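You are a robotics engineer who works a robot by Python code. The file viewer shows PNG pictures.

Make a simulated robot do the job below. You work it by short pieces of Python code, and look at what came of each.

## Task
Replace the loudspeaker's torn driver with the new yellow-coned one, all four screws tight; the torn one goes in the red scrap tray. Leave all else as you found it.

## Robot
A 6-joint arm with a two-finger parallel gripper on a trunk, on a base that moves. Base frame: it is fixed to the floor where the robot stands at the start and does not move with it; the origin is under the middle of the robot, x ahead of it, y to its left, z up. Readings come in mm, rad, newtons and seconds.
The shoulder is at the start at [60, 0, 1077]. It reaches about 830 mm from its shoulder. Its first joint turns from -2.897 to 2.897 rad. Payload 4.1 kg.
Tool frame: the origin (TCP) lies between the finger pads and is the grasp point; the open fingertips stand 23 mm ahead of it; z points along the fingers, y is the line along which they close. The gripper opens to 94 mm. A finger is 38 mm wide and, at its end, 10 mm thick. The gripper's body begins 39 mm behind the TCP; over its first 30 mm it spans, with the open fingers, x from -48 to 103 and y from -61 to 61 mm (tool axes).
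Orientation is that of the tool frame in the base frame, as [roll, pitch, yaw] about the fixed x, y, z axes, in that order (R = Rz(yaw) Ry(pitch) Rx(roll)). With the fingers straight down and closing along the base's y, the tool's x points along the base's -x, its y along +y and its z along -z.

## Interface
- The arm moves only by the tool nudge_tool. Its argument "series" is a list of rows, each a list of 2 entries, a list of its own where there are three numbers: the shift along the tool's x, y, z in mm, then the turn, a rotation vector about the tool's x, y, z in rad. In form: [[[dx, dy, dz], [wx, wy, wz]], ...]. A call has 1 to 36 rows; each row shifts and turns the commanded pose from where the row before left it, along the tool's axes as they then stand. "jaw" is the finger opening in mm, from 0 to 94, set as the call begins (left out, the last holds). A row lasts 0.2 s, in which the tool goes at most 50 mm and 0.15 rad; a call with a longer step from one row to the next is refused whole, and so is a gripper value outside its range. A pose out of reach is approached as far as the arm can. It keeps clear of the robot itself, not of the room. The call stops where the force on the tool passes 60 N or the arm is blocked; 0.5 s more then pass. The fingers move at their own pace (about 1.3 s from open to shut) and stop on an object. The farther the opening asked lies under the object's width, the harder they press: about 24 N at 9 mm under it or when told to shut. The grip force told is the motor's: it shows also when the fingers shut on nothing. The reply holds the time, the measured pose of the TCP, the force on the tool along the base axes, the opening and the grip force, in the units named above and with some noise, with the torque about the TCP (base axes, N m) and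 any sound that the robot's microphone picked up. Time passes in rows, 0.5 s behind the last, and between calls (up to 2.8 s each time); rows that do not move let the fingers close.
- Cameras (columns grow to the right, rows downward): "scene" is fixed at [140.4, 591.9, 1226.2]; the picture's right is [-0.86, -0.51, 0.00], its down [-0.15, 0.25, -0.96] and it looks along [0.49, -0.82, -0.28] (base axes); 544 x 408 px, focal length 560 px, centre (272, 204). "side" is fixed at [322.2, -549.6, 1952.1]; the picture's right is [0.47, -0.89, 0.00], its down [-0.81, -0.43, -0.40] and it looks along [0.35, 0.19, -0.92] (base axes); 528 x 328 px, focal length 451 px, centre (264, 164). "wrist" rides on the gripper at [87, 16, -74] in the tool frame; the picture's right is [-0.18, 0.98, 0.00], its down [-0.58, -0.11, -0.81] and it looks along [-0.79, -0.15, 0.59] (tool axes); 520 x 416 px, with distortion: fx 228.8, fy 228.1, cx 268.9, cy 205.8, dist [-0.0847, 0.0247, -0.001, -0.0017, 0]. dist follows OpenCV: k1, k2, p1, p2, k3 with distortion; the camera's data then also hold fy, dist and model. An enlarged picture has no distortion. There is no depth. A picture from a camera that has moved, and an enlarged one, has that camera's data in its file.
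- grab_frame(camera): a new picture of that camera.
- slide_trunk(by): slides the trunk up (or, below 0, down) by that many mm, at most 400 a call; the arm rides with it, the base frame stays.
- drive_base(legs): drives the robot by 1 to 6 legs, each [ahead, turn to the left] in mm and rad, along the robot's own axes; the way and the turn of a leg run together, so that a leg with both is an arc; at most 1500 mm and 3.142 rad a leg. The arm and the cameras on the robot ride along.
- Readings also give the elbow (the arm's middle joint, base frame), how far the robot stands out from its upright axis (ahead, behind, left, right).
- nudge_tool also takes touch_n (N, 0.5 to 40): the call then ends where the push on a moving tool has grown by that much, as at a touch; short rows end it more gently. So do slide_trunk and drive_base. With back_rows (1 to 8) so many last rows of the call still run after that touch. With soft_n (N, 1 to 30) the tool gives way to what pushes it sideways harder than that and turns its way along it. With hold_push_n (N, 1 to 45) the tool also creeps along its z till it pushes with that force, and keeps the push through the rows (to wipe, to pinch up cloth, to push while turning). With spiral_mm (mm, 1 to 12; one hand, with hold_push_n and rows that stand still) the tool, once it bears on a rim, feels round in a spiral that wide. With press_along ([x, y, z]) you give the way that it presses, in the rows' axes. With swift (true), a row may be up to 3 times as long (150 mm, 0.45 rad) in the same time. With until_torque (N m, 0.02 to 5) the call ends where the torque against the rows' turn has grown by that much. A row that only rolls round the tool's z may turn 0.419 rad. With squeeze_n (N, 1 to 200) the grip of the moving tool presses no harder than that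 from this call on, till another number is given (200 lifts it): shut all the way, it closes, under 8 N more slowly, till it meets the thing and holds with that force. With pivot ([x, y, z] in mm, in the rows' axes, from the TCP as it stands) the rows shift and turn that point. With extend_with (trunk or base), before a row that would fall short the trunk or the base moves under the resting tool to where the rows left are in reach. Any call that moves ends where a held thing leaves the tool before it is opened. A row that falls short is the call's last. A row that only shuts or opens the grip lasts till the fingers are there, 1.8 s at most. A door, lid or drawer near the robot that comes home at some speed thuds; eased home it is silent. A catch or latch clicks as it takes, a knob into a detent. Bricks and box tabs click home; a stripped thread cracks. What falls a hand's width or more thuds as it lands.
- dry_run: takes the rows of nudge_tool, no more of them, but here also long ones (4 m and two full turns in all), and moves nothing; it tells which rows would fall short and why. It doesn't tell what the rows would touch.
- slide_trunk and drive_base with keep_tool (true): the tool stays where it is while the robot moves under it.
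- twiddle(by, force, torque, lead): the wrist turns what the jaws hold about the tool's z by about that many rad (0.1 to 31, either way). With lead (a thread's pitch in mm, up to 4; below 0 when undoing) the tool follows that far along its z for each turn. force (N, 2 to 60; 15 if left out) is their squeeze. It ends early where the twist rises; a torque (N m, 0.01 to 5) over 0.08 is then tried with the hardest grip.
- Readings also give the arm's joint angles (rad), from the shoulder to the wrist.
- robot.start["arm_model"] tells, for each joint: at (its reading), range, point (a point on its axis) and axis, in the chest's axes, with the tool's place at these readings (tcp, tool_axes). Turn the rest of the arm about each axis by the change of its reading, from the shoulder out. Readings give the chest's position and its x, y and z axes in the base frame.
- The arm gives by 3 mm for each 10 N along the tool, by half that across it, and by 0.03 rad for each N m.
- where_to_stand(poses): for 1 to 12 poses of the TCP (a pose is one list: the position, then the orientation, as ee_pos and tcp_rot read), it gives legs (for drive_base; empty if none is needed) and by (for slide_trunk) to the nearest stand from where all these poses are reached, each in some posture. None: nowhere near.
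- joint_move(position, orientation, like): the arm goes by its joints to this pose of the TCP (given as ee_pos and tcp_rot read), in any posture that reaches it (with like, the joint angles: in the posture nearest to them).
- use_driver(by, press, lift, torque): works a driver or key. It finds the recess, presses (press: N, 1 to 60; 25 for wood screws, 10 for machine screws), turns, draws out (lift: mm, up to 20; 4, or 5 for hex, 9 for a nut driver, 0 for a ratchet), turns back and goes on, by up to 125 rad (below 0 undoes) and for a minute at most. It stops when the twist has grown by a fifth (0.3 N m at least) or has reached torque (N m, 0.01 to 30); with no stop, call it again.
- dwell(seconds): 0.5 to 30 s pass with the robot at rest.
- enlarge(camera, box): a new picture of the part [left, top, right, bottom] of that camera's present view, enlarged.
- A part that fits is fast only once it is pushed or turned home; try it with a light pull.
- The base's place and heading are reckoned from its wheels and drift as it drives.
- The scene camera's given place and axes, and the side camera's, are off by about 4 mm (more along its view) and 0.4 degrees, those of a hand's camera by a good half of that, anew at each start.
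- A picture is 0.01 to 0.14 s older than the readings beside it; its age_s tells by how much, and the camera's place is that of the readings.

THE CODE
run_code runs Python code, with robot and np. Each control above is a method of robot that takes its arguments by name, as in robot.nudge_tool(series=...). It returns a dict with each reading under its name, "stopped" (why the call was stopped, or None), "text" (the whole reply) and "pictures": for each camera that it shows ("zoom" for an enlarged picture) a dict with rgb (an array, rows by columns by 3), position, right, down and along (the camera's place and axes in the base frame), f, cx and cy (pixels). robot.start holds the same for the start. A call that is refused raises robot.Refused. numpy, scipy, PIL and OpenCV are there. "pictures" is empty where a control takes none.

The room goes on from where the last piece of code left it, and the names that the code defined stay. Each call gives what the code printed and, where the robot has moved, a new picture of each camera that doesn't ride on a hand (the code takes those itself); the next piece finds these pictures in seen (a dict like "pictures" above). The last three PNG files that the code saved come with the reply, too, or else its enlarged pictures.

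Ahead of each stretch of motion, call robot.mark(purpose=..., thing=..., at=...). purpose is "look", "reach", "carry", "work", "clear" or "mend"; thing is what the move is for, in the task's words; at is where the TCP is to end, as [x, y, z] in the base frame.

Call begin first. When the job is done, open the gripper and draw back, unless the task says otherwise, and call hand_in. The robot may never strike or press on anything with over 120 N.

Request:
begin()

```text
The code runs in /workdir/runs/start0.
t: 0.0
ee_pos: [363.5, -232.6, 1196.8]
tcp_rot: [-3.141, 0.0, -3.141]
force: [-0.3, 0.2, 0.3]
ft_torque: [-0.03, 0.0, 0.01]
gripper_width: 93.8
finger_force: 0.1
joint angles: [0.651, 0.019, 0.0, 1.702, 0.0, 1.419, -0.651]
elbow: [94.8, -27.6, 1384.7]
trunk travel left (down, up): [-507.0, 83.0]
robot x, y, heading: [-4.7, 0.5, -0.001]
stands out: [415.0, 255.0, 272.0, 292.0]
chest position: [-0.1, -0.5, 1075.7]
chest axes: [[1.0, 0.0, 0.0], [0.0, 1.0, 0.0], [0.0, 0.0, 1.0]]
at 0 s; pictures: scene, side
```

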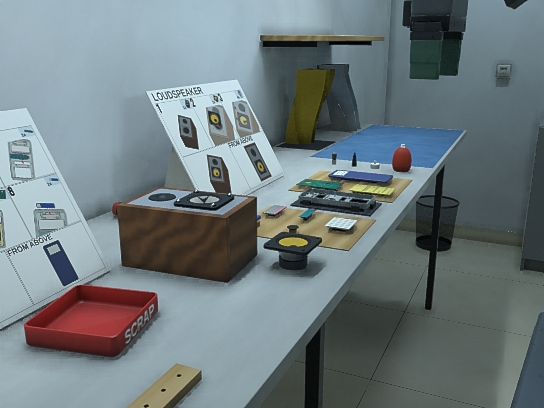

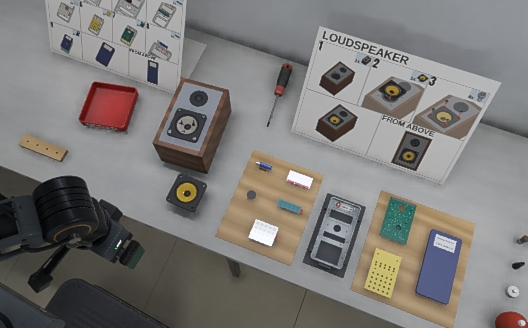

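```python
from PIL import Image
import os
print(robot.start.keys())
print(robot.start['arm_model'])
for k,v in robot.start['pictures'].items():
    print(k,{a:(b if a!='rgb' else b.shape) for a,b in v.items()})
def sv(p,name,scale=1):
    im=Image.fromarray(np.asarray(p['rgb']).astype(np.uint8))
    if scale!=1: im=im.resize((int(im.width*scale),int(im.height*scale)),Image.LANCZOS)
    im.save(name)
def zoom(cam,box,name=None):
    r=robot.enlarge(camera=cam,box=box)
    p=r['pictures']['zoom']
    print({a:(b if a!='rgb' else b.shape) for a,b in p.items()})
    if name: sv(p,name)
    return p
z1=zoom('side',[290,15,510,190],'a.png')
z2=zoom('side',[140,70,250,180],'b.png')
z3=zoom('scene',[140,70,290,200],'c.png')
```

```text
dict_keys(['stopped', 'text', 't', 'ee_pos', 'tcp_rot', 'force', 'ft_torque', 'gripper_width', 'finger_force', 'joint angles', 'elbow', 'trunk travel left (down, up)', 'robot x, y, heading', 'stands out', 'chest position', 'chest axes', 'pictures', 'arm_model'])
{'at': [0.65188, 0.01937, 0.0, 1.70239, 0.0, 1.41983, -0.65171], 'range': [[-2.86234, 2.86234], [-1.46608, 2.05949], [0.0, 0.0], [0.03491, 2.56563], [-2.86234, 2.86234], [-2.00713, 2.00713], [-3.00197, 3.00197]], 'point': [[60.0, 0.0, -160.8], [60.0, 0.0, 0.1], [61.5, -1.1, 93.7], [93.6, -25.7, 311.5], [182.7, -93.6, 331.1], [362.7, -231.0, 296.6], [362.7, -231.0, 226.6]], 'axis': [[0.0, 0.0, -1.0], [0.6067, 0.795, 0.0], [0.0, 0.0, 0.0], [0.6067, 0.795, 0.0], [0.7859, -0.5998, -0.1504], [0.6067, 0.795, -0.0001], [0.0, -0.0001, -1.0]], 'slides': [False, False, False, False, False, False, False], 'tcp': [362.7, -231.0, 119.6], 'tool_axes': [[-1.0, 0.0001, 0.0], [0.0001, 1.0, -0.0001], [0.0, -0.0001, -1.0]]}
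scene {'position': array([ 140.4,  591.9, 1226.2]), 'right': array([-0.8598, -0.5107,  0.    ]), 'down': array([-0.1456,  0.2451, -0.9585]), 'along': array([ 0.4895, -0.8241, -0.285 ]), 'f': 560.5, 'cx': 272.0, 'cy': 204.0, 'age_s': 0.031, 'rgb': (408, 544, 3)}
wrist {'position': array([ 274.7, -213. , 1270.2]), 'right': array([ 0.1844,  0.9829, -0.001 ]), 'down': array([ 0.5809, -0.1082,  0.8068]), 'along': array([ 0.7928, -0.1494, -0.5909]), 'f': 228.8, 'cx': 268.9, 'cy': 205.8, 'fy': 228.1, 'dist': array([-0.0847,  0.0247, -0.001 , -0.0017,  0.    ]), 'model': 'radial', 'age_s': 0.047, 'rgb': (416, 520, 3)}
side {'position': array([ 322.2, -549.6, 1952.1]), 'right': array([ 0.465 , -0.8853,  0.    ]), 'down': array([-0.8114, -0.4262, -0.3999]), 'along': array([ 0.354 ,  0.186 , -0.9166]), 'f': 450.6, 'cx': 264.0, 'cy': 164.0, 'age_s': 0.02, 'rgb': (328, 528, 3)}
{'position': array([ 322.2, -549.6, 1952.1]), 'right': array([ 0.465 , -0.8853,  0.    ]), 'down': array([-0.8114, -0.4262, -0.3999]), 'along': array([ 0.354 ,  0.186 , -0.9166]), 'f': 844.5, 'cx': 33.2, 'cy': 279.3, 'age_s': 0.02, 'rgb': (328, 528, 3)}
{'position': array([ 322.2, -549.6, 1952.1]), 'right': array([ 0.465 , -0.8853,  0.    ]), 'down': array([-0.8114, -0.4262, -0.3999]), 'along': array([ 0.354 ,  0.186 , -0.9166]), 'f': 1343.6, 'cx': 469.7, 'cy': 280.3, 'age_s': 0.02, 'rgb': (328, 528, 3)}
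{'position': array([ 140.4,  591.9, 1226.2]), 'right': array([-0.8598, -0.5107,  0.    ]), 'down': array([-0.1456,  0.2451, -0.9585]), 'along': array([ 0.4895, -0.8241, -0.285 ]), 'f': 1759.1, 'cx': 450.9, 'cy': 420.6, 'age_s': 0.031, 'rgb': (408, 544, 3)}
at 0 s; pictures: a.png, b.png, c.png
```

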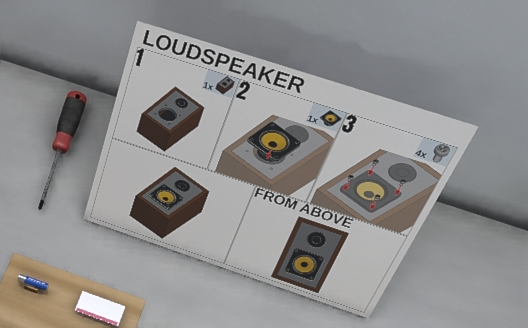

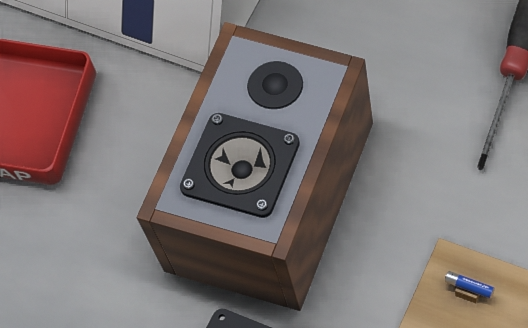

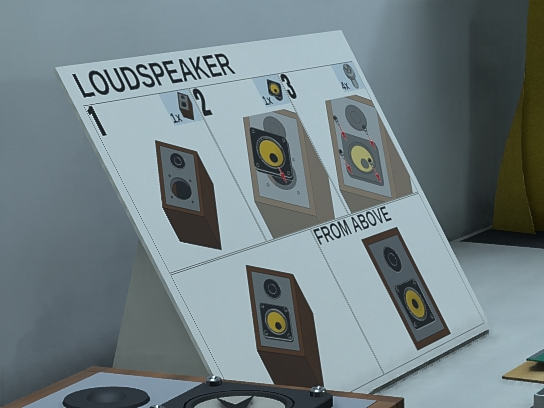

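```python
zs1=zoom('side',[160,103,215,148],'a.png')
zs2=zoom('side',[255,55,305,135],'b.png')
zc1=zoom('scene',[160,175,250,225],'c.png')
for p,n in ((zs1,'a.png'),(zs2,'b.png'),(zc1,'c.png')): sv(p,n,2)
```

```text
{'position': array([ 322.2, -549.6, 1952.1]), 'right': array([ 0.465 , -0.8853,  0.    ]), 'down': array([-0.8114, -0.4262, -0.3999]), 'along': array([ 0.354 ,  0.186 , -0.9166]), 'f': 3284.3, 'cx': 821.6, 'cy': 444.6, 'age_s': 0.02, 'rgb': (328, 528, 3)}
{'position': array([ 322.2, -549.6, 1952.1]), 'right': array([ 0.465 , -0.8853,  0.    ]), 'down': array([-0.8114, -0.4262, -0.3999]), 'along': array([ 0.354 ,  0.186 , -0.9166]), 'f': 1847.4, 'cx': 198.4, 'cy': 446.9, 'age_s': 0.02, 'rgb': (328, 528, 3)}
{'position': array([ 140.4,  591.9, 1226.2]), 'right': array([-0.8598, -0.5107,  0.    ]), 'down': array([-0.1456,  0.2451, -0.9585]), 'along': array([ 0.4895, -0.8241, -0.285 ]), 'f': 3387.8, 'cx': 677.0, 'cy': 228.2, 'age_s': 0.031, 'rgb': (408, 544, 3)}
at 0 s; pictures: a.png, b.png, c.png
```

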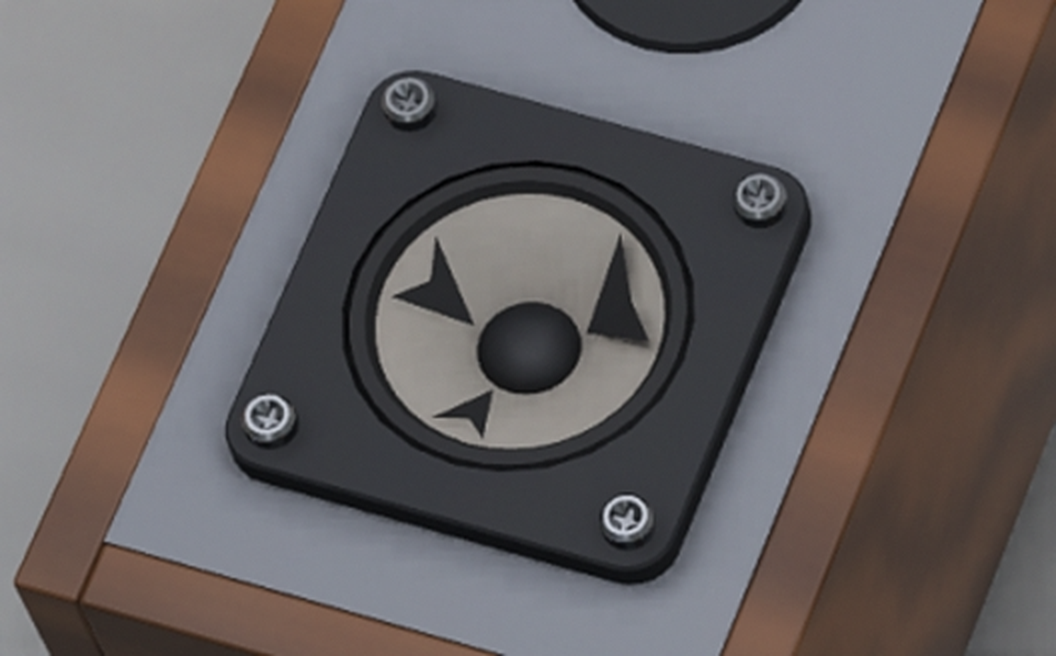

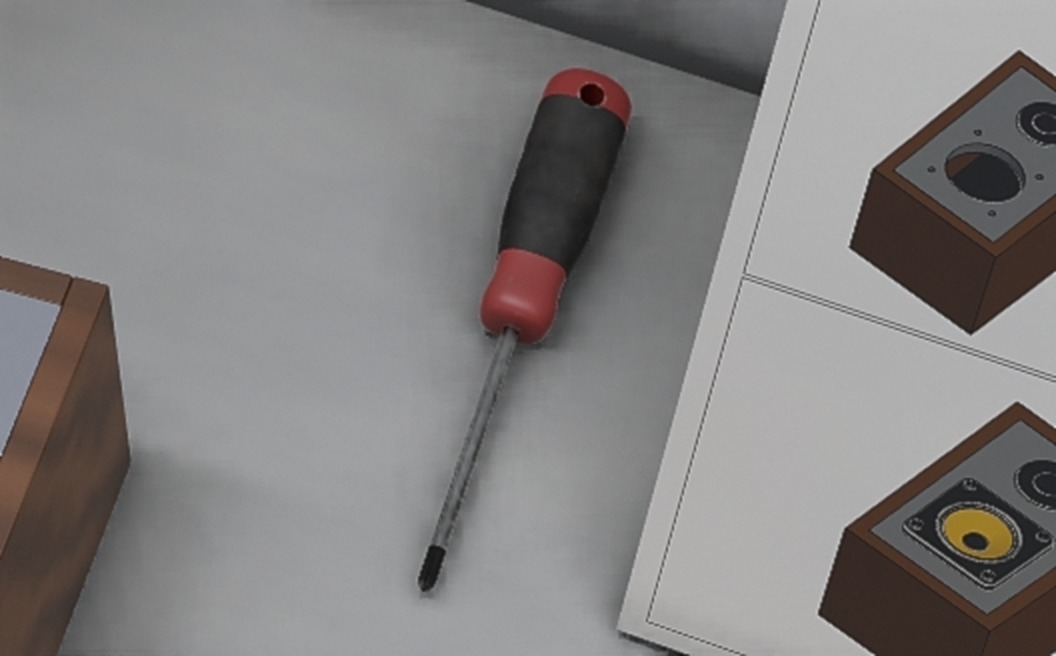

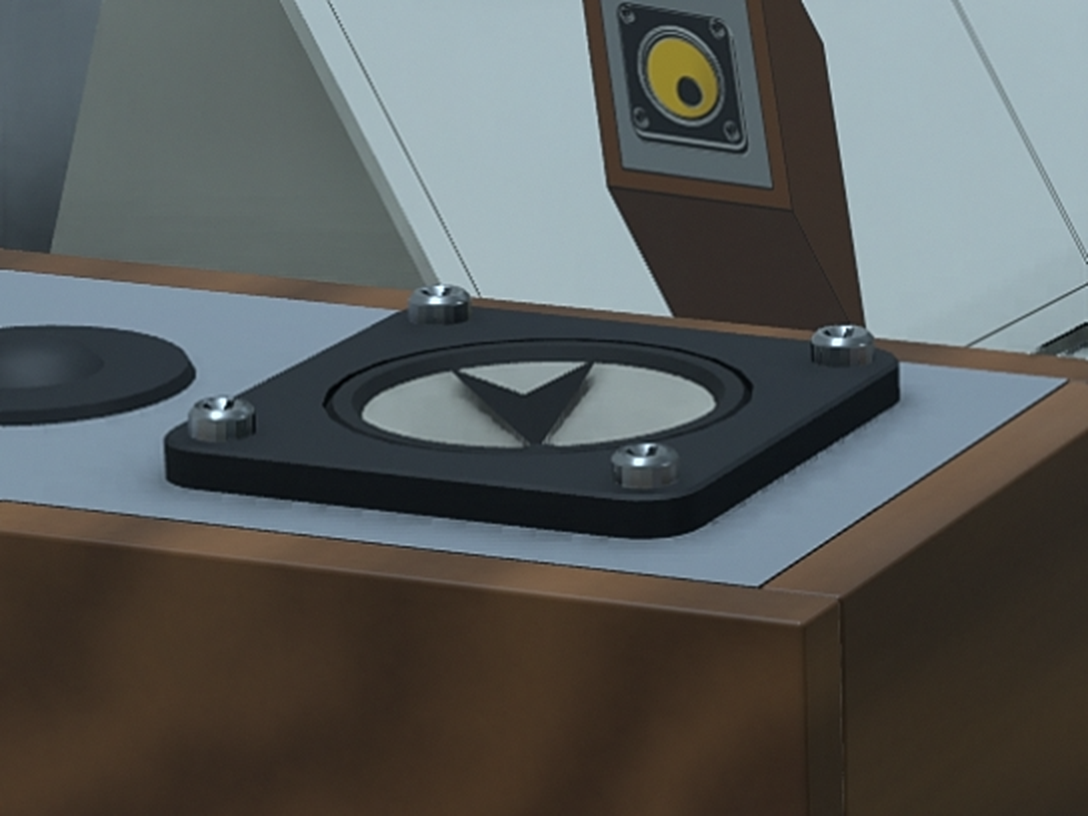

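```python
zs3=zoom('side',[160,168,215,218],'a.png')
zc2=zoom('scene',[250,215,335,280],'b.png')
zs4=zoom('side',[10,125,80,170],'c.png')
for p,n in ((zs3,'a.png'),(zc2,'b.png'),(zs4,'c.png')): sv(p,n,2)
```

```text
{'position': array([ 322.2, -549.6, 1952.1]), 'right': array([ 0.465 , -0.8853,  0.    ]), 'down': array([-0.8114, -0.4262, -0.3999]), 'along': array([ 0.354 ,  0.186 , -0.9166]), 'f': 2955.8, 'cx': 765.8, 'cy': -26.2, 'age_s': 0.02, 'rgb': (328, 528, 3)}
{'position': array([ 140.4,  591.9, 1226.2]), 'right': array([-0.8598, -0.5107,  0.    ]), 'down': array([-0.1456,  0.2451, -0.9585]), 'along': array([ 0.4895, -0.8241, -0.285 ]), 'f': 3518.1, 'cx': 143.3, 'cy': -69.0, 'age_s': 0.031, 'rgb': (408, 544, 3)}
{'position': array([ 322.2, -549.6, 1952.1]), 'right': array([ 0.465 , -0.8853,  0.    ]), 'down': array([-0.8114, -0.4262, -0.3999]), 'along': array([ 0.354 ,  0.186 , -0.9166]), 'f': 3284.3, 'cx': 1860.3, 'cy': 284.3, 'age_s': 0.02, 'rgb': (328, 528, 3)}
at 0 s; pictures: a.png, b.png, c.png
```

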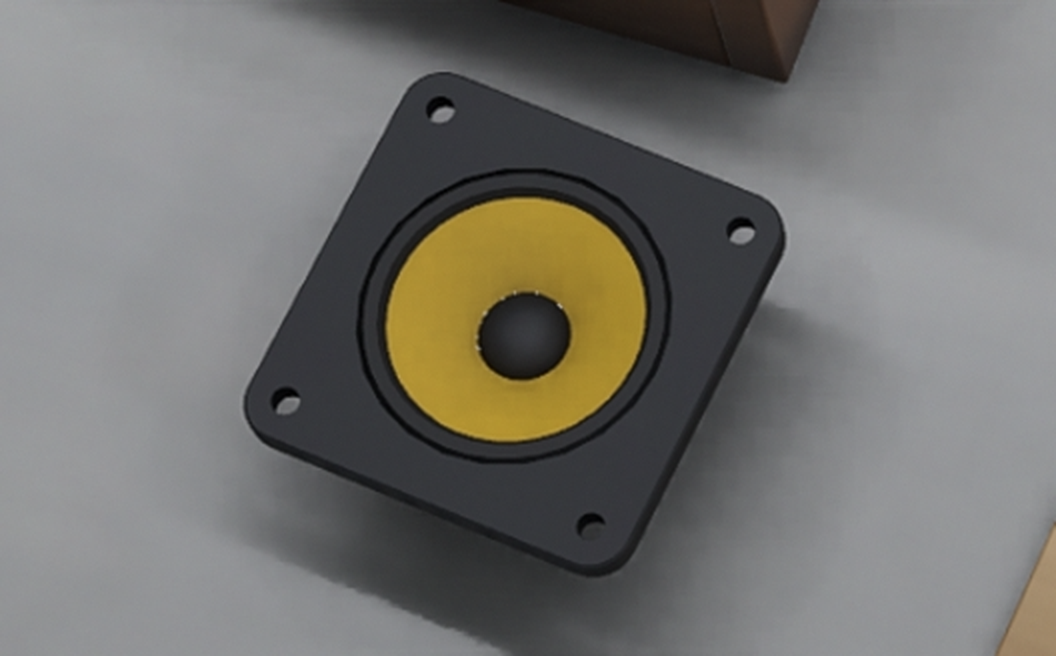

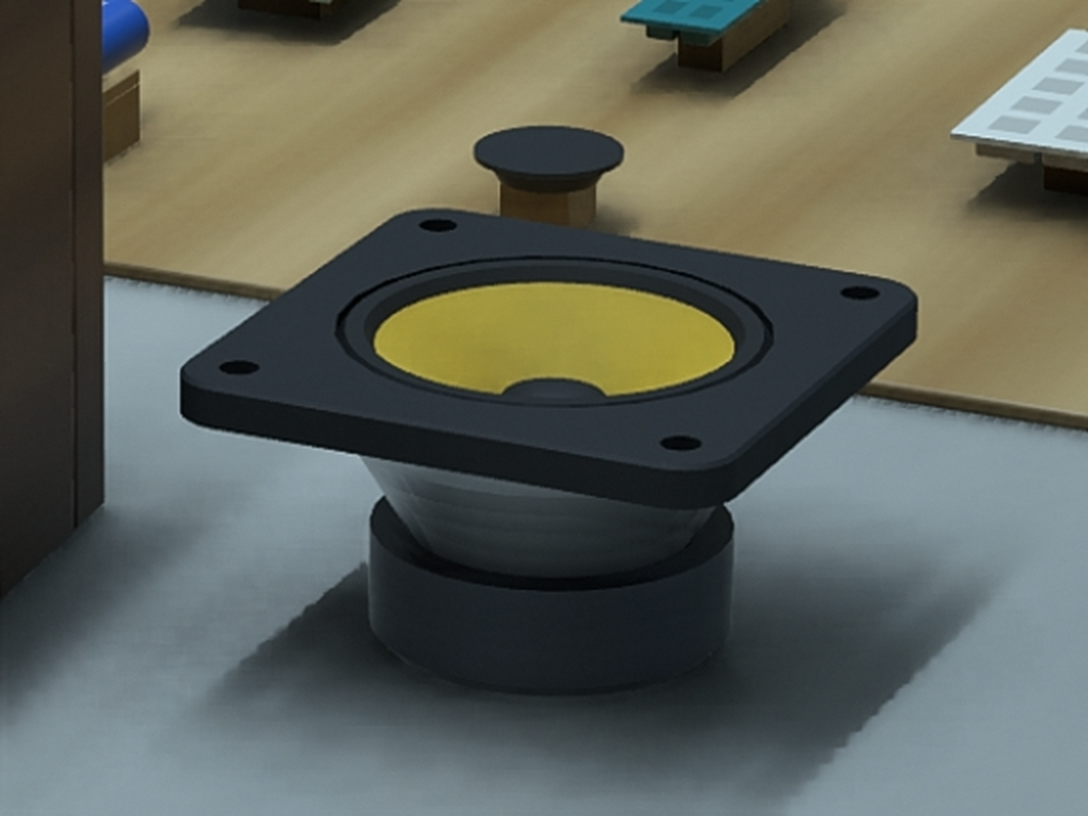

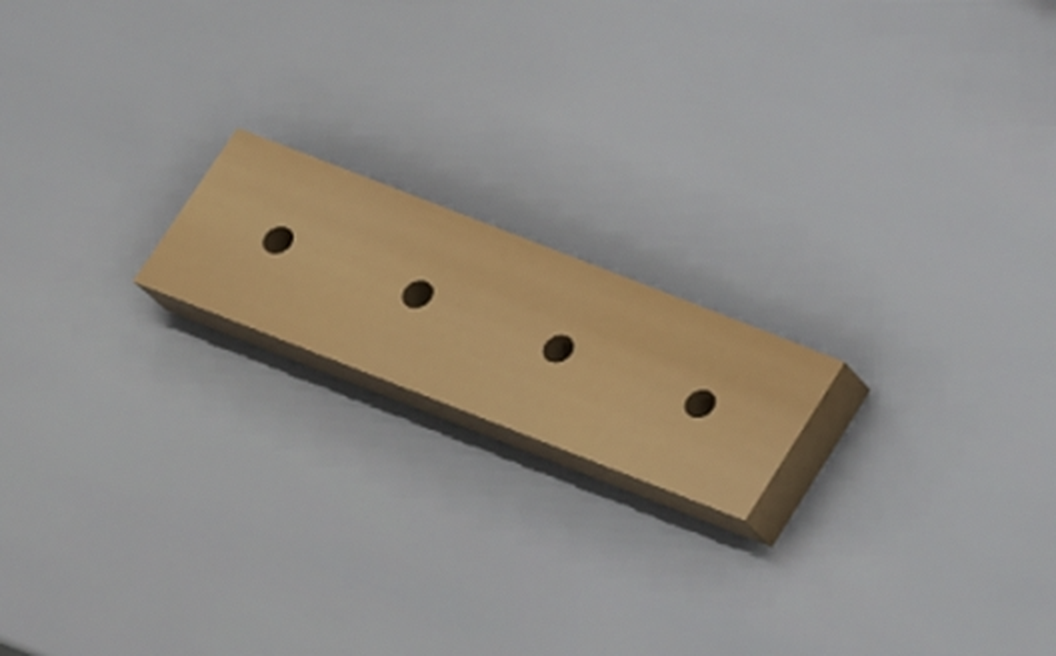

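```python
P=robot.start['pictures']
sv(P['scene'],'a.png',2);sv(P['side'],'b.png',2);sv(P['wrist'],'c.png',2)
```

```text
at 0 s; pictures: a.png, b.png, c.png
```

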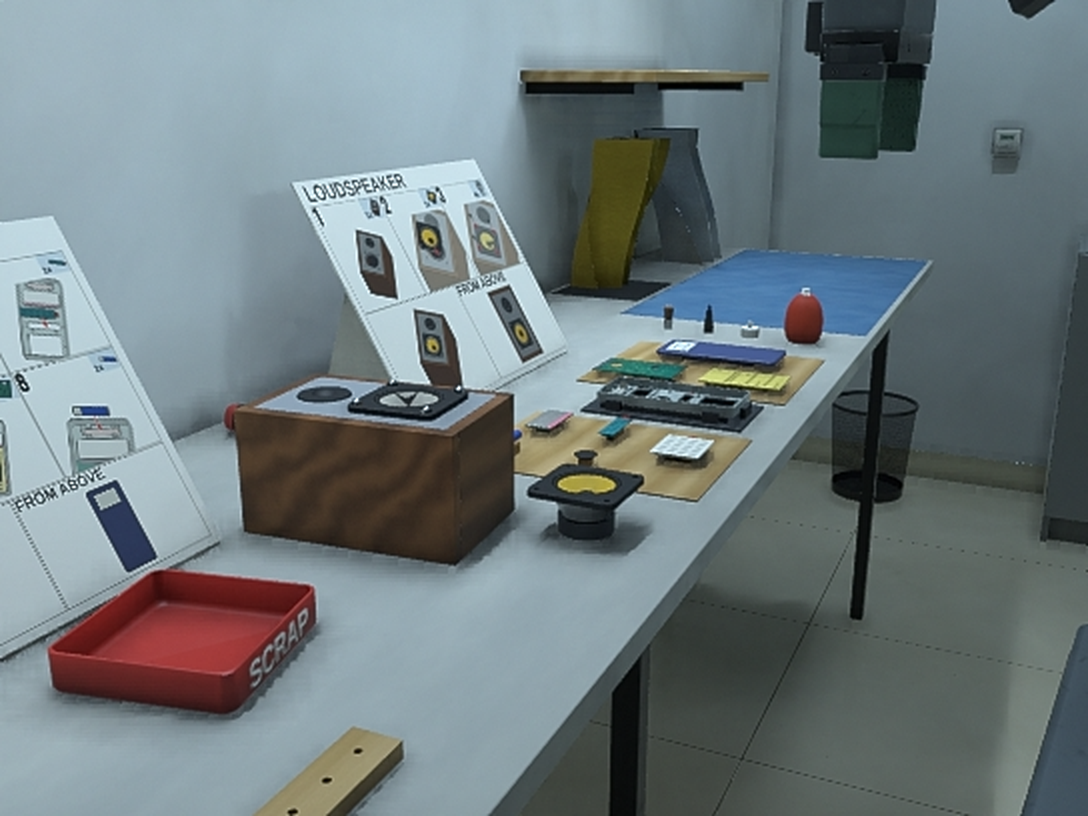

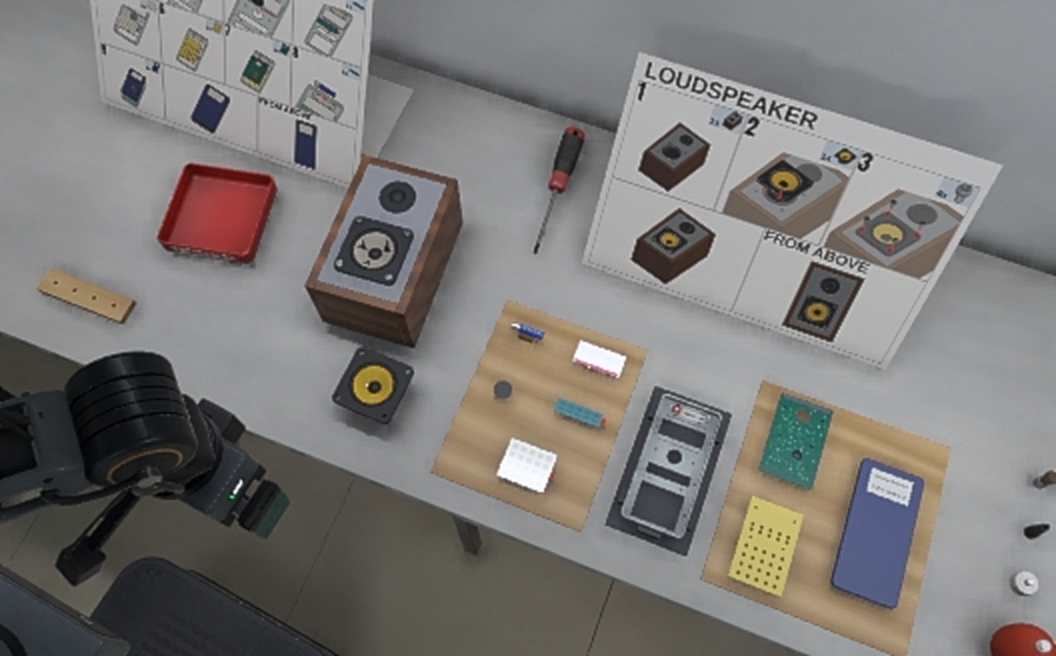

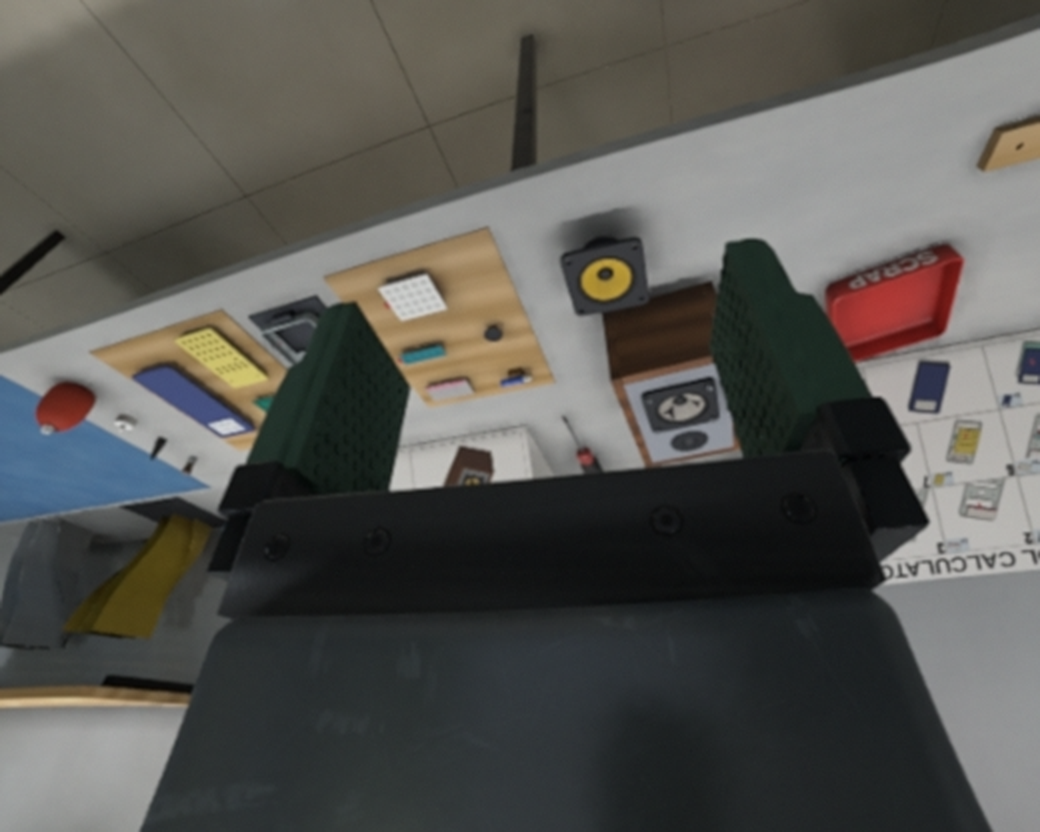

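```python
import cv2
from scipy.spatial.transform import Rotation as Rot
np.set_printoptions(precision=3,suppress=True,linewidth=150)
def ray(p,u,v,s=1):
    u=u/s;v=v/s
    if 'dist' in p and p.get('dist') is not None:
        K=np.array([[p['f'],0,p['cx']],[0,p.get('fy',p['f']),p['cy']],[0,0,1.]])
        x,y=cv2.undistortPoints(np.array([[[u,v]]],float),K,np.array(p['dist'],float))[0,0]
    else:
        x=(u-p['cx'])/p['f'];y=(v-p['cy'])/p['f']
    d=np.array(p['along'])+x*np.array(p['right'])+y*np.array(p['down'])
    return np.array(p['position'],float),d/np.linalg.norm(d)
def tri(*rays):
    A=np.zeros((3,3));b=np.zeros(3)
    for o,d in rays:
        M=np.eye(3)-np.outer(d,d);A+=M;b+=M@o
    X=np.linalg.solve(A,b)
    return X,[round(float(np.linalg.norm(np.cross(X-o,d))),2) for o,d in rays]
def onz(r,z):
    o,d=r;return o+d*(z-o[2])/d[2]
def proj(p,X):
    v=np.array(X,float)-p['position'];z=v@p['along'];x=v@p['right']/z;y=v@p['down']/z
    if 'dist' in p and p.get('dist') is not None:
        k1,k2,p1,p2,k3=p['dist'];r2=x*x+y*y;k=1+k1*r2+k2*r2*r2+k3*r2**3
        x,y=x*k+2*p1*x*y+p2*(r2+2*x*x),y*k+p1*(r2+2*y*y)+2*p2*x*y
    return np.array([p['cx']+p['f']*x,p['cy']+p.get('fy',p['f'])*y])
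# screws: far-left, far-right, near-left, near-right
S_side=[(407,98),(760,195),(268,415),(626,516)]
S_scene=[(221,404),(439,291),(645,450),(842,331)]
for a,b in zip(S_side,S_scene): print('screw',tri(ray(zs1,*a,2),ray(zc1,*b,2)))
H_side=[(440,109),(740,231),(286,401),(591,526)]
H_scene=[(238,367),(437,225),(680,443),(860,293)]
for a,b in zip(H_side,H_scene): print('hole',tri(ray(zs3,*a,2),ray(zc2,*b,2)))
zc4=zoom('scene',[125,350,215,408]);sv(zc4,'a.png',2)
zw1=zoom('wrist',[300,170,380,240]);sv(zw1,'b.png',2)
zw2=zoom('wrist',[265,100,345,170]);sv(zw2,'c.png',2)
```

```text
screw (array([731.523, -94.586, 969.858]), [2.76, 2.76])
screw (array([ 743.507, -157.884,  969.451]), [2.74, 2.74])
screw (array([ 668.412, -106.352,  969.738]), [2.76, 2.76])
screw (array([ 680.242, -169.407,  969.51 ]), [2.72, 2.72])
hole (array([ 600.516, -165.19 ,  893.156]), [2.64, 2.64])
hole (array([ 605.968, -229.135,  892.799]), [2.54, 2.54])
hole (array([ 536.474, -170.722,  892.979]), [2.51, 2.51])
hole (array([ 542.033, -234.58 ,  892.689]), [2.66, 2.66])
{'position': array([ 140.4,  591.9, 1226.2]), 'right': array([-0.86 , -0.511,  0.   ]), 'down': array([-0.146,  0.245, -0.959]), 'along': array([ 0.489, -0.824, -0.285]), 'f': 3387.8, 'cx': 888.5, 'cy': -825.1, 'age_s': 0.031, 'rgb': (408, 544, 3)}
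{'position': array([ 274.7, -213. , 1270.2]), 'right': array([ 0.184,  0.983, -0.001]), 'down': array([ 0.581, -0.108,  0.807]), 'along': array([ 0.793, -0.149, -0.591]), 'f': 1329.7, 'cx': -161.6, 'cy': 213.0, 'age_s': 0.047, 'rgb': (417, 520, 3)}
{'position': array([ 274.7, -213. , 1270.2]), 'right': array([ 0.184,  0.983, -0.001]), 'down': array([ 0.581, -0.108,  0.807]), 'along': array([ 0.793, -0.149, -0.591]), 'f': 1308.5, 'cx': 47.2, 'cy': 622.8, 'age_s': 0.047, 'rgb': (417, 520, 3)}
at 0 s; pictures: a.png, b.png, c.png
```

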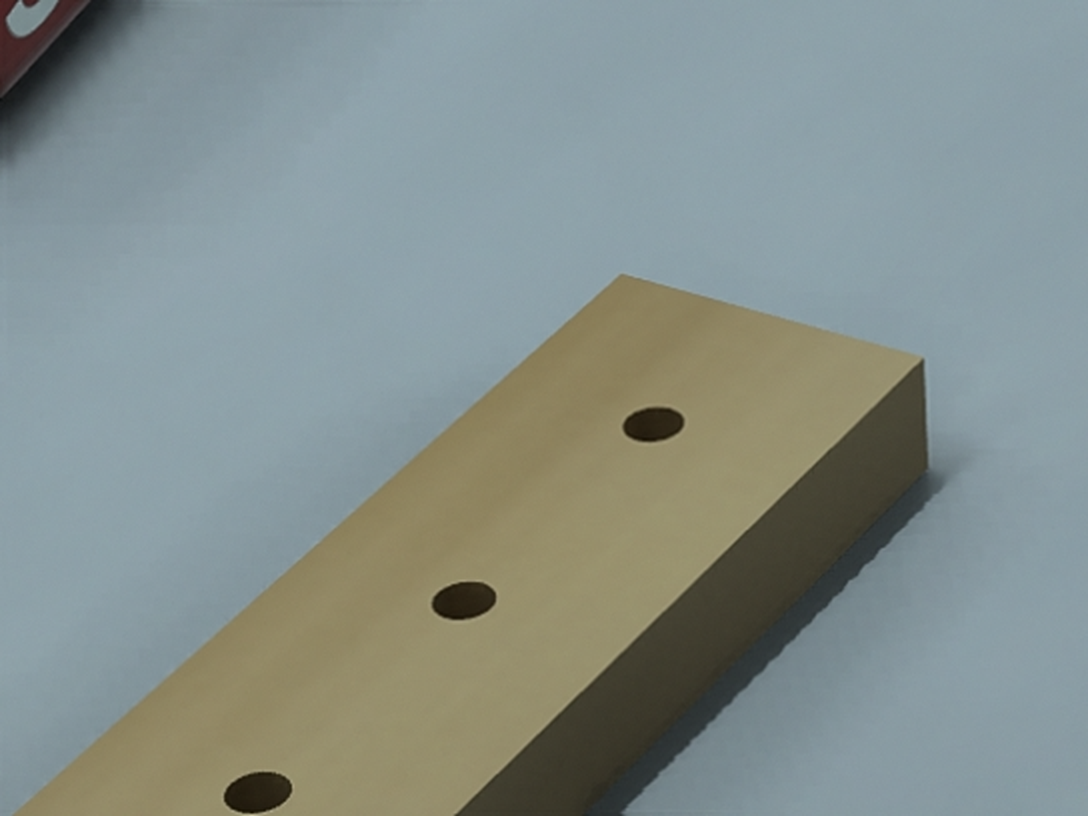

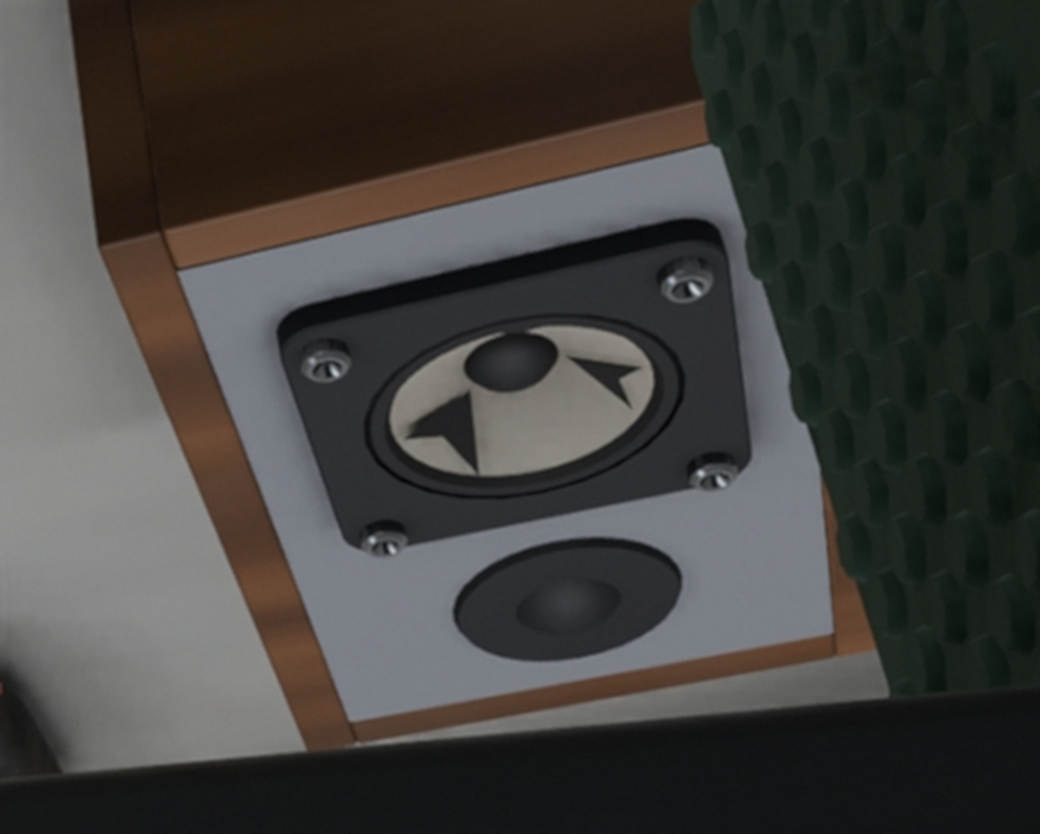

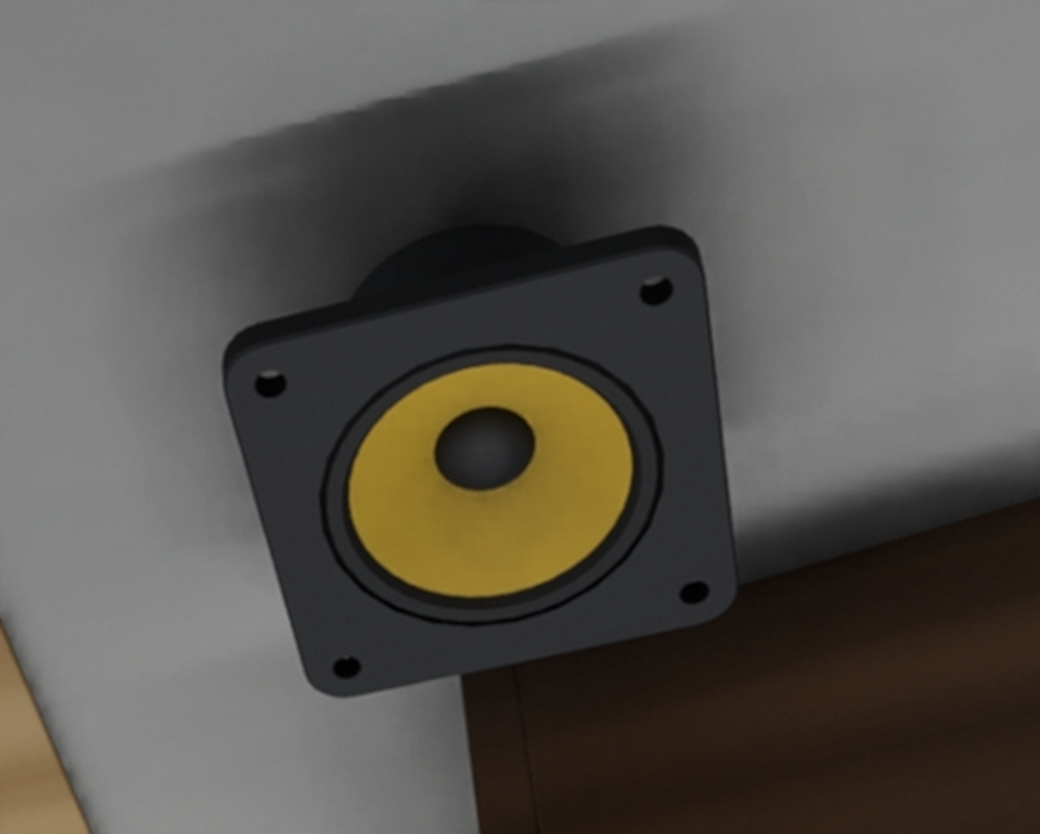

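```python
S_w=[(714,476),(384,545),(687,286),(326,366)]
H_w=[(694,592),(346,667),(656,291),(270,384)]
for a,b,c in zip(S_side,S_scene,S_w): print('screw',tri(ray(zs1,*a,2),ray(zc1,*b,2),ray(zw1,*c,2)))
for a,b,c in zip(H_side,H_scene,H_w): print('hole',tri(ray(zs3,*a,2),ray(zc2,*b,2),ray(zw2,*c,2)))
for a,b in zip([(700,403),(558,348),(417,294),(845,363),(747,519),(773,545)],[(653,424),(464,600),(258,792),(622,274),(923,358),(928,467)]): print('strip',tri(ray(zs4,*a,2),ray(zc4,*b,2)))
zh=zoom('side',[262,58,306,104]);sv(zh,'a.png',2)
zh2=zoom('scene',[85,180,165,240]);sv(zh2,'b.png',2)
zh3=zoom('wrist',[260,195,320,245]);sv(zh3,'c.png',2)
```

```text
screw (array([731.06 , -93.502, 970.01 ]), [2.8, 2.99, 1.33])
screw (array([ 743.195, -156.676,  969.92 ]), [2.54, 3.27, 1.63])
screw (array([ 668.158, -105.478,  970.117]), [2.59, 3.1, 1.15])
screw (array([ 680.088, -168.456,  969.953]), [2.45, 3.18, 1.33])
hole (array([ 600.793, -164.828,  893.815]), [2.06, 3.26, 1.29])
hole (array([ 606.404, -228.738,  893.652]), [1.75, 3.38, 1.71])
hole (array([ 536.934, -170.52 ,  893.627]), [1.84, 3.21, 1.41])
hole (array([ 542.629, -234.377,  893.468]), [1.83, 3.52, 1.73])
strip (array([512.829, 174.294, 862.788]), [2.64, 2.64])
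strip (array([509.599, 204.187, 862.957]), [2.65, 2.65])
strip (array([506.319, 234.049, 863.1  ]), [2.6, 2.6])
strip (array([531.784, 156.027, 862.541]), [2.56, 2.56])
strip (array([498.233, 152.471, 862.428]), [2.67, 2.67])
strip (array([498.145, 152.576, 850.675]), [2.72, 2.72])
{'position': array([ 322.2, -549.6, 1952.1]), 'right': array([ 0.465, -0.885,  0.   ]), 'down': array([-0.811, -0.426, -0.4  ]), 'along': array([ 0.354,  0.186, -0.917]), 'f': 3212.9, 'cx': 121.4, 'cy': 755.8, 'age_s': 0.02, 'rgb': (328, 528, 3)}
{'position': array([ 140.4,  591.9, 1226.2]), 'right': array([-0.86 , -0.511,  0.   ]), 'down': array([-0.146,  0.245, -0.959]), 'along': array([ 0.489, -0.824, -0.285]), 'f': 3811.3, 'cx': 1271.6, 'cy': 163.2, 'age_s': 0.031, 'rgb': (408, 544, 3)}
{'position': array([ 274.7, -213. , 1270.2]), 'right': array([ 0.184,  0.983, -0.001]), 'down': array([ 0.581, -0.108,  0.807]), 'along': array([ 0.793, -0.149, -0.591]), 'f': 1891.8, 'cx': 83.5, 'cy': 89.6, 'age_s': 0.047, 'rgb': (417, 520, 3)}
at 0 s; pictures: a.png, b.png, c.png
```

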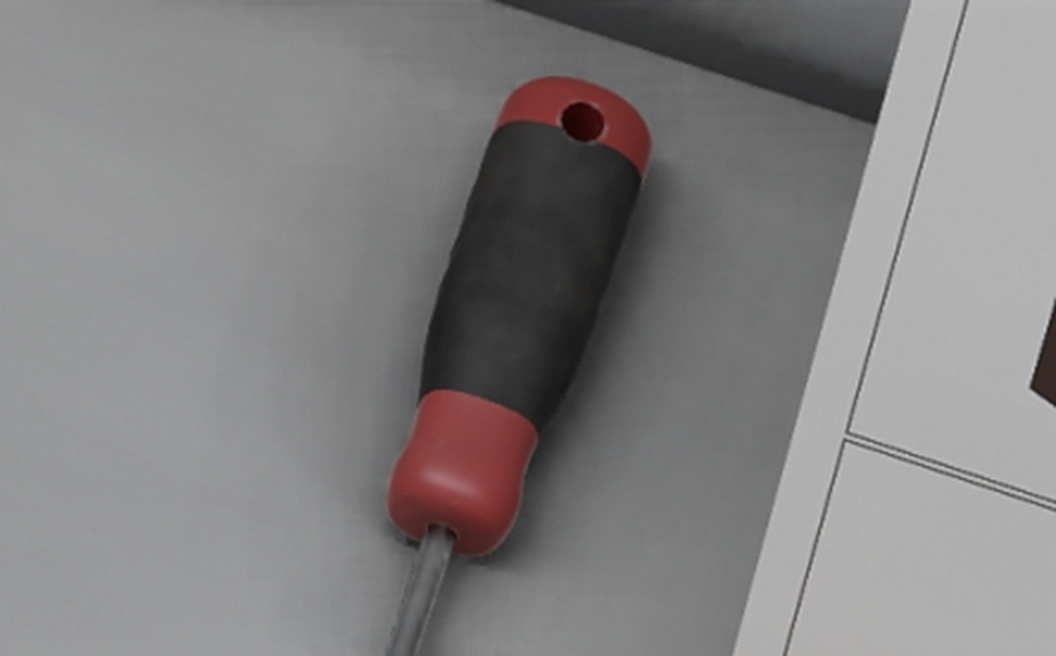

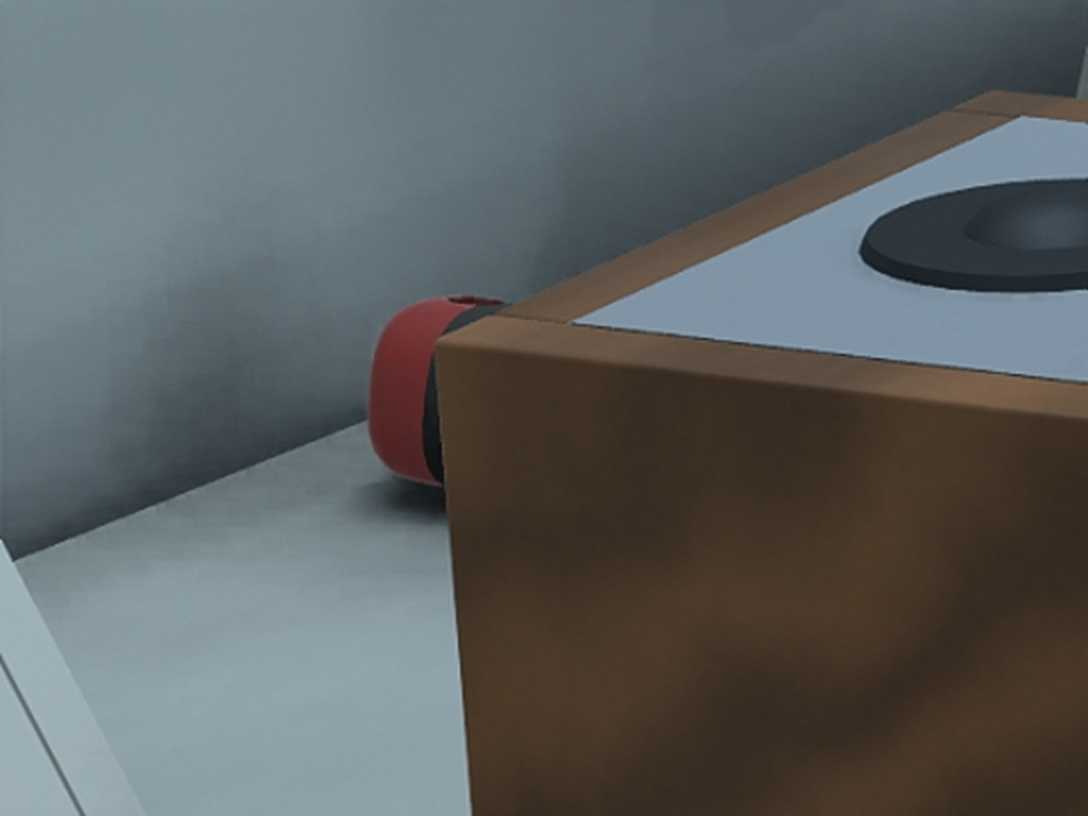

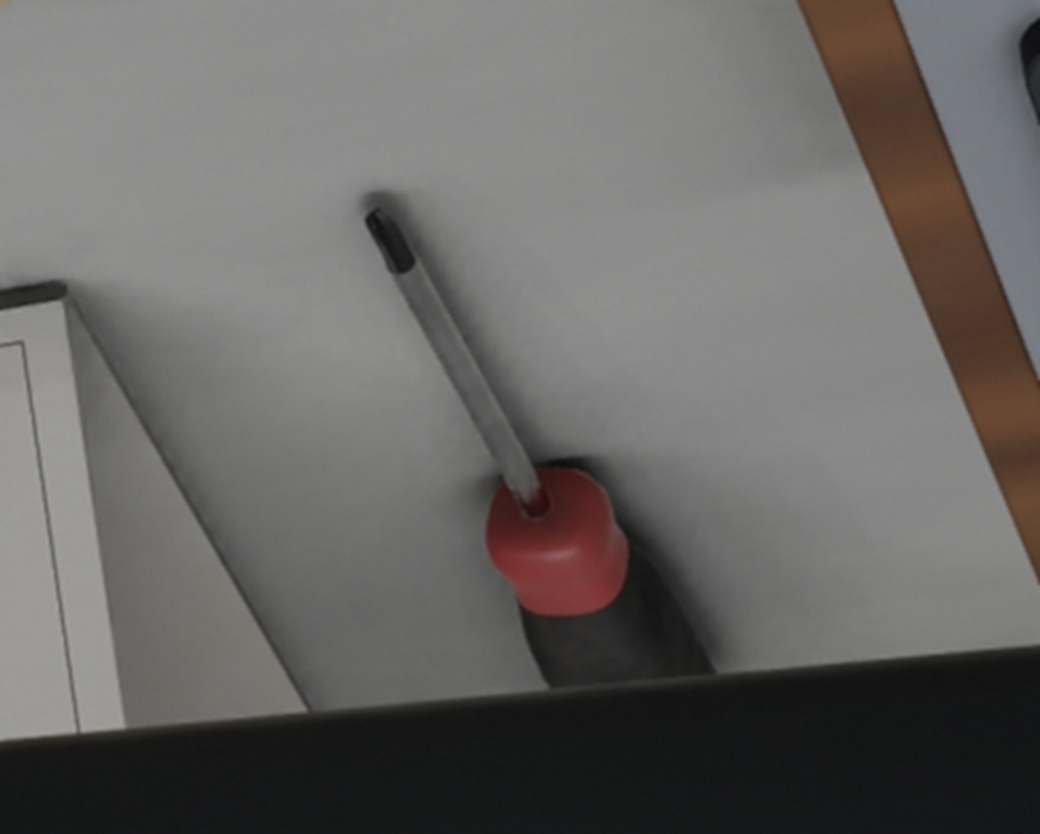

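```python
ZT=851
print('hang hole',tri(ray(zh,582,121,2),ray(zh2,476,299,2)))
print('tip',tri(ray(zs2,425,590,2),ray(zh3,373,211,2)), onz(ray(zs2,425,590,2),856))
print('shaft root',tri(ray(zh,439,532,2),ray(zh3,535,503,2)))
for n,uv in dict(L1=(497,128),R1=(645,178),L2=(447,275),R2=(597,322),L3=(420,400),R3=(538,435),L4=(389,485),R4=(518,520),butt=(580,80)).items(): print(n,onz(ray(zh,*uv,2),867))
sd=P['side'];sc=P['scene'];wr=P['wrist']
print('table back edge',onz(ray(zh,497,0,2),ZT),onz(ray(zh,875,123,2),ZT),onz(ray(zh2,15,560,2),ZT),onz(ray(zh2,365,420,2),ZT))
print('table front',onz(ray(sd,0,332,2),ZT),onz(ray(sd,800,650,2),ZT))
print('card TL',tri(ray(sd,639,53,2),ray(sc,292,182,2)))
print('card TR',tri(ray(sd,1002,165,2),ray(sc,473,159,2)))
print('card BL',onz(ray(sd,583,262,2),ZT),'BR',onz(ray(sd,886,367,2),ZT))
print('card2 BR',onz(ray(sc,220,543,2),ZT),onz(ray(sd,100,104,2),ZT))
for a,b in [((305,287),(457,433)),((405,314),(513,393)),((458,178),(308,375)),((363,155),(235,409))]: print('box',tri(ray(sd,*a,2),ray(sc,*b,2)))
for a,b in [((157,245),(237,677)),((252,259),(317,586)),((277,174),(160,569)),((186,162),(47,650))]: print('tray',tri(ray(sd,*a,2),ray(sc,*b,2)))
z=zoom('side',[0,160,270,328]);sv(z,'a.png',2)
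z=zoom('scene',[380,0,500,90]);sv(z,'b.png',2)
z=zoom('side',[405,70,500,140]);sv(z,'c.png',2)
```

```text
hang hole (array([1033.973, -252.839,  880.95 ]), [3.15, 3.15])
tip (array([ 849.95 , -282.577,  853.681]), [0.72, 0.72]) [ 848.428 -283.814  856.   ]
shaft root (array([ 950.444, -263.107,  859.903]), [0.66, 0.66])
L1 [1037.033 -232.433  867.   ]
R1 [1040.087 -264.476  867.   ]
L2 [1000.58  -239.587  867.   ]
R2 [1004.561 -271.292  867.   ]
L3 [ 971.639 -248.285  867.   ]
R3 [ 975.236 -272.786  867.   ]
L4 [ 951.098 -251.894  867.   ]
R4 [ 955.735 -278.158  867.   ]
butt [1055.437 -242.108  867.   ]
table back edge [1076.235 -213.274  851.   ] [1084.962 -296.269  851.   ] [1059.632 -180.527  851.   ] [1067.629 -261.685  851.   ]
table front [415.674 293.024 851.   ] [ 534.662 -792.254  851.   ]
card TL (array([1012.271, -333.667, 1115.927]), [2.93, 2.93])
card TR (array([1058.871, -751.867, 1113.298]), [3.22, 3.22])
card BL [ 870.449 -347.1    851.   ] BR [ 915.966 -766.692  851.   ]
card2 BR [815.476 -14.312 851.   ] [773.365 410.268 851.   ]
box (array([623.353, -83.516, 961.459]), [3.21, 3.21])
box (array([ 650.486, -208.964,  958.879]), [2.53, 2.53])
box (array([ 851.299, -169.069,  956.726]), [1.29, 1.29])
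box (array([820.502, -44.495, 961.006]), [2.92, 2.92])
tray (array([609.982, 168.705, 878.019]), [2.17, 2.17])
tray (array([654.422,  45.191, 875.682]), [0.35, 0.35])
tray (array([776.62 ,  85.493, 878.93 ]), [5.4, 5.4])
tray (array([734.245, 209.69 , 881.66 ]), [3.63, 3.63])
{'position': array([ 322.2, -549.6, 1952.1]), 'right': array([ 0.465, -0.885,  0.   ]), 'down': array([-0.811, -0.426, -0.4  ]), 'along': array([ 0.354,  0.186, -0.917]), 'f': 879.7, 'cx': 515.4, 'cy': 7.8, 'age_s': 0.02, 'rgb': (328, 528, 3)}
{'position': array([ 140.4,  591.9, 1226.2]), 'right': array([-0.86 , -0.511,  0.   ]), 'down': array([-0.146,  0.245, -0.959]), 'along': array([ 0.489, -0.824, -0.285]), 'f': 2540.9, 'cx': -489.6, 'cy': 924.8, 'age_s': 0.031, 'rgb': (408, 544, 3)}
{'position': array([ 322.2, -549.6, 1952.1]), 'right': array([ 0.465, -0.885,  0.   ]), 'down': array([-0.811, -0.426, -0.4  ]), 'along': array([ 0.354,  0.186, -0.917]), 'f': 2111.3, 'cx': -619.3, 'cy': 440.5, 'age_s': 0.02, 'rgb': (328, 528, 3)}
at 0 s; pictures: a.png, b.png, c.png
```

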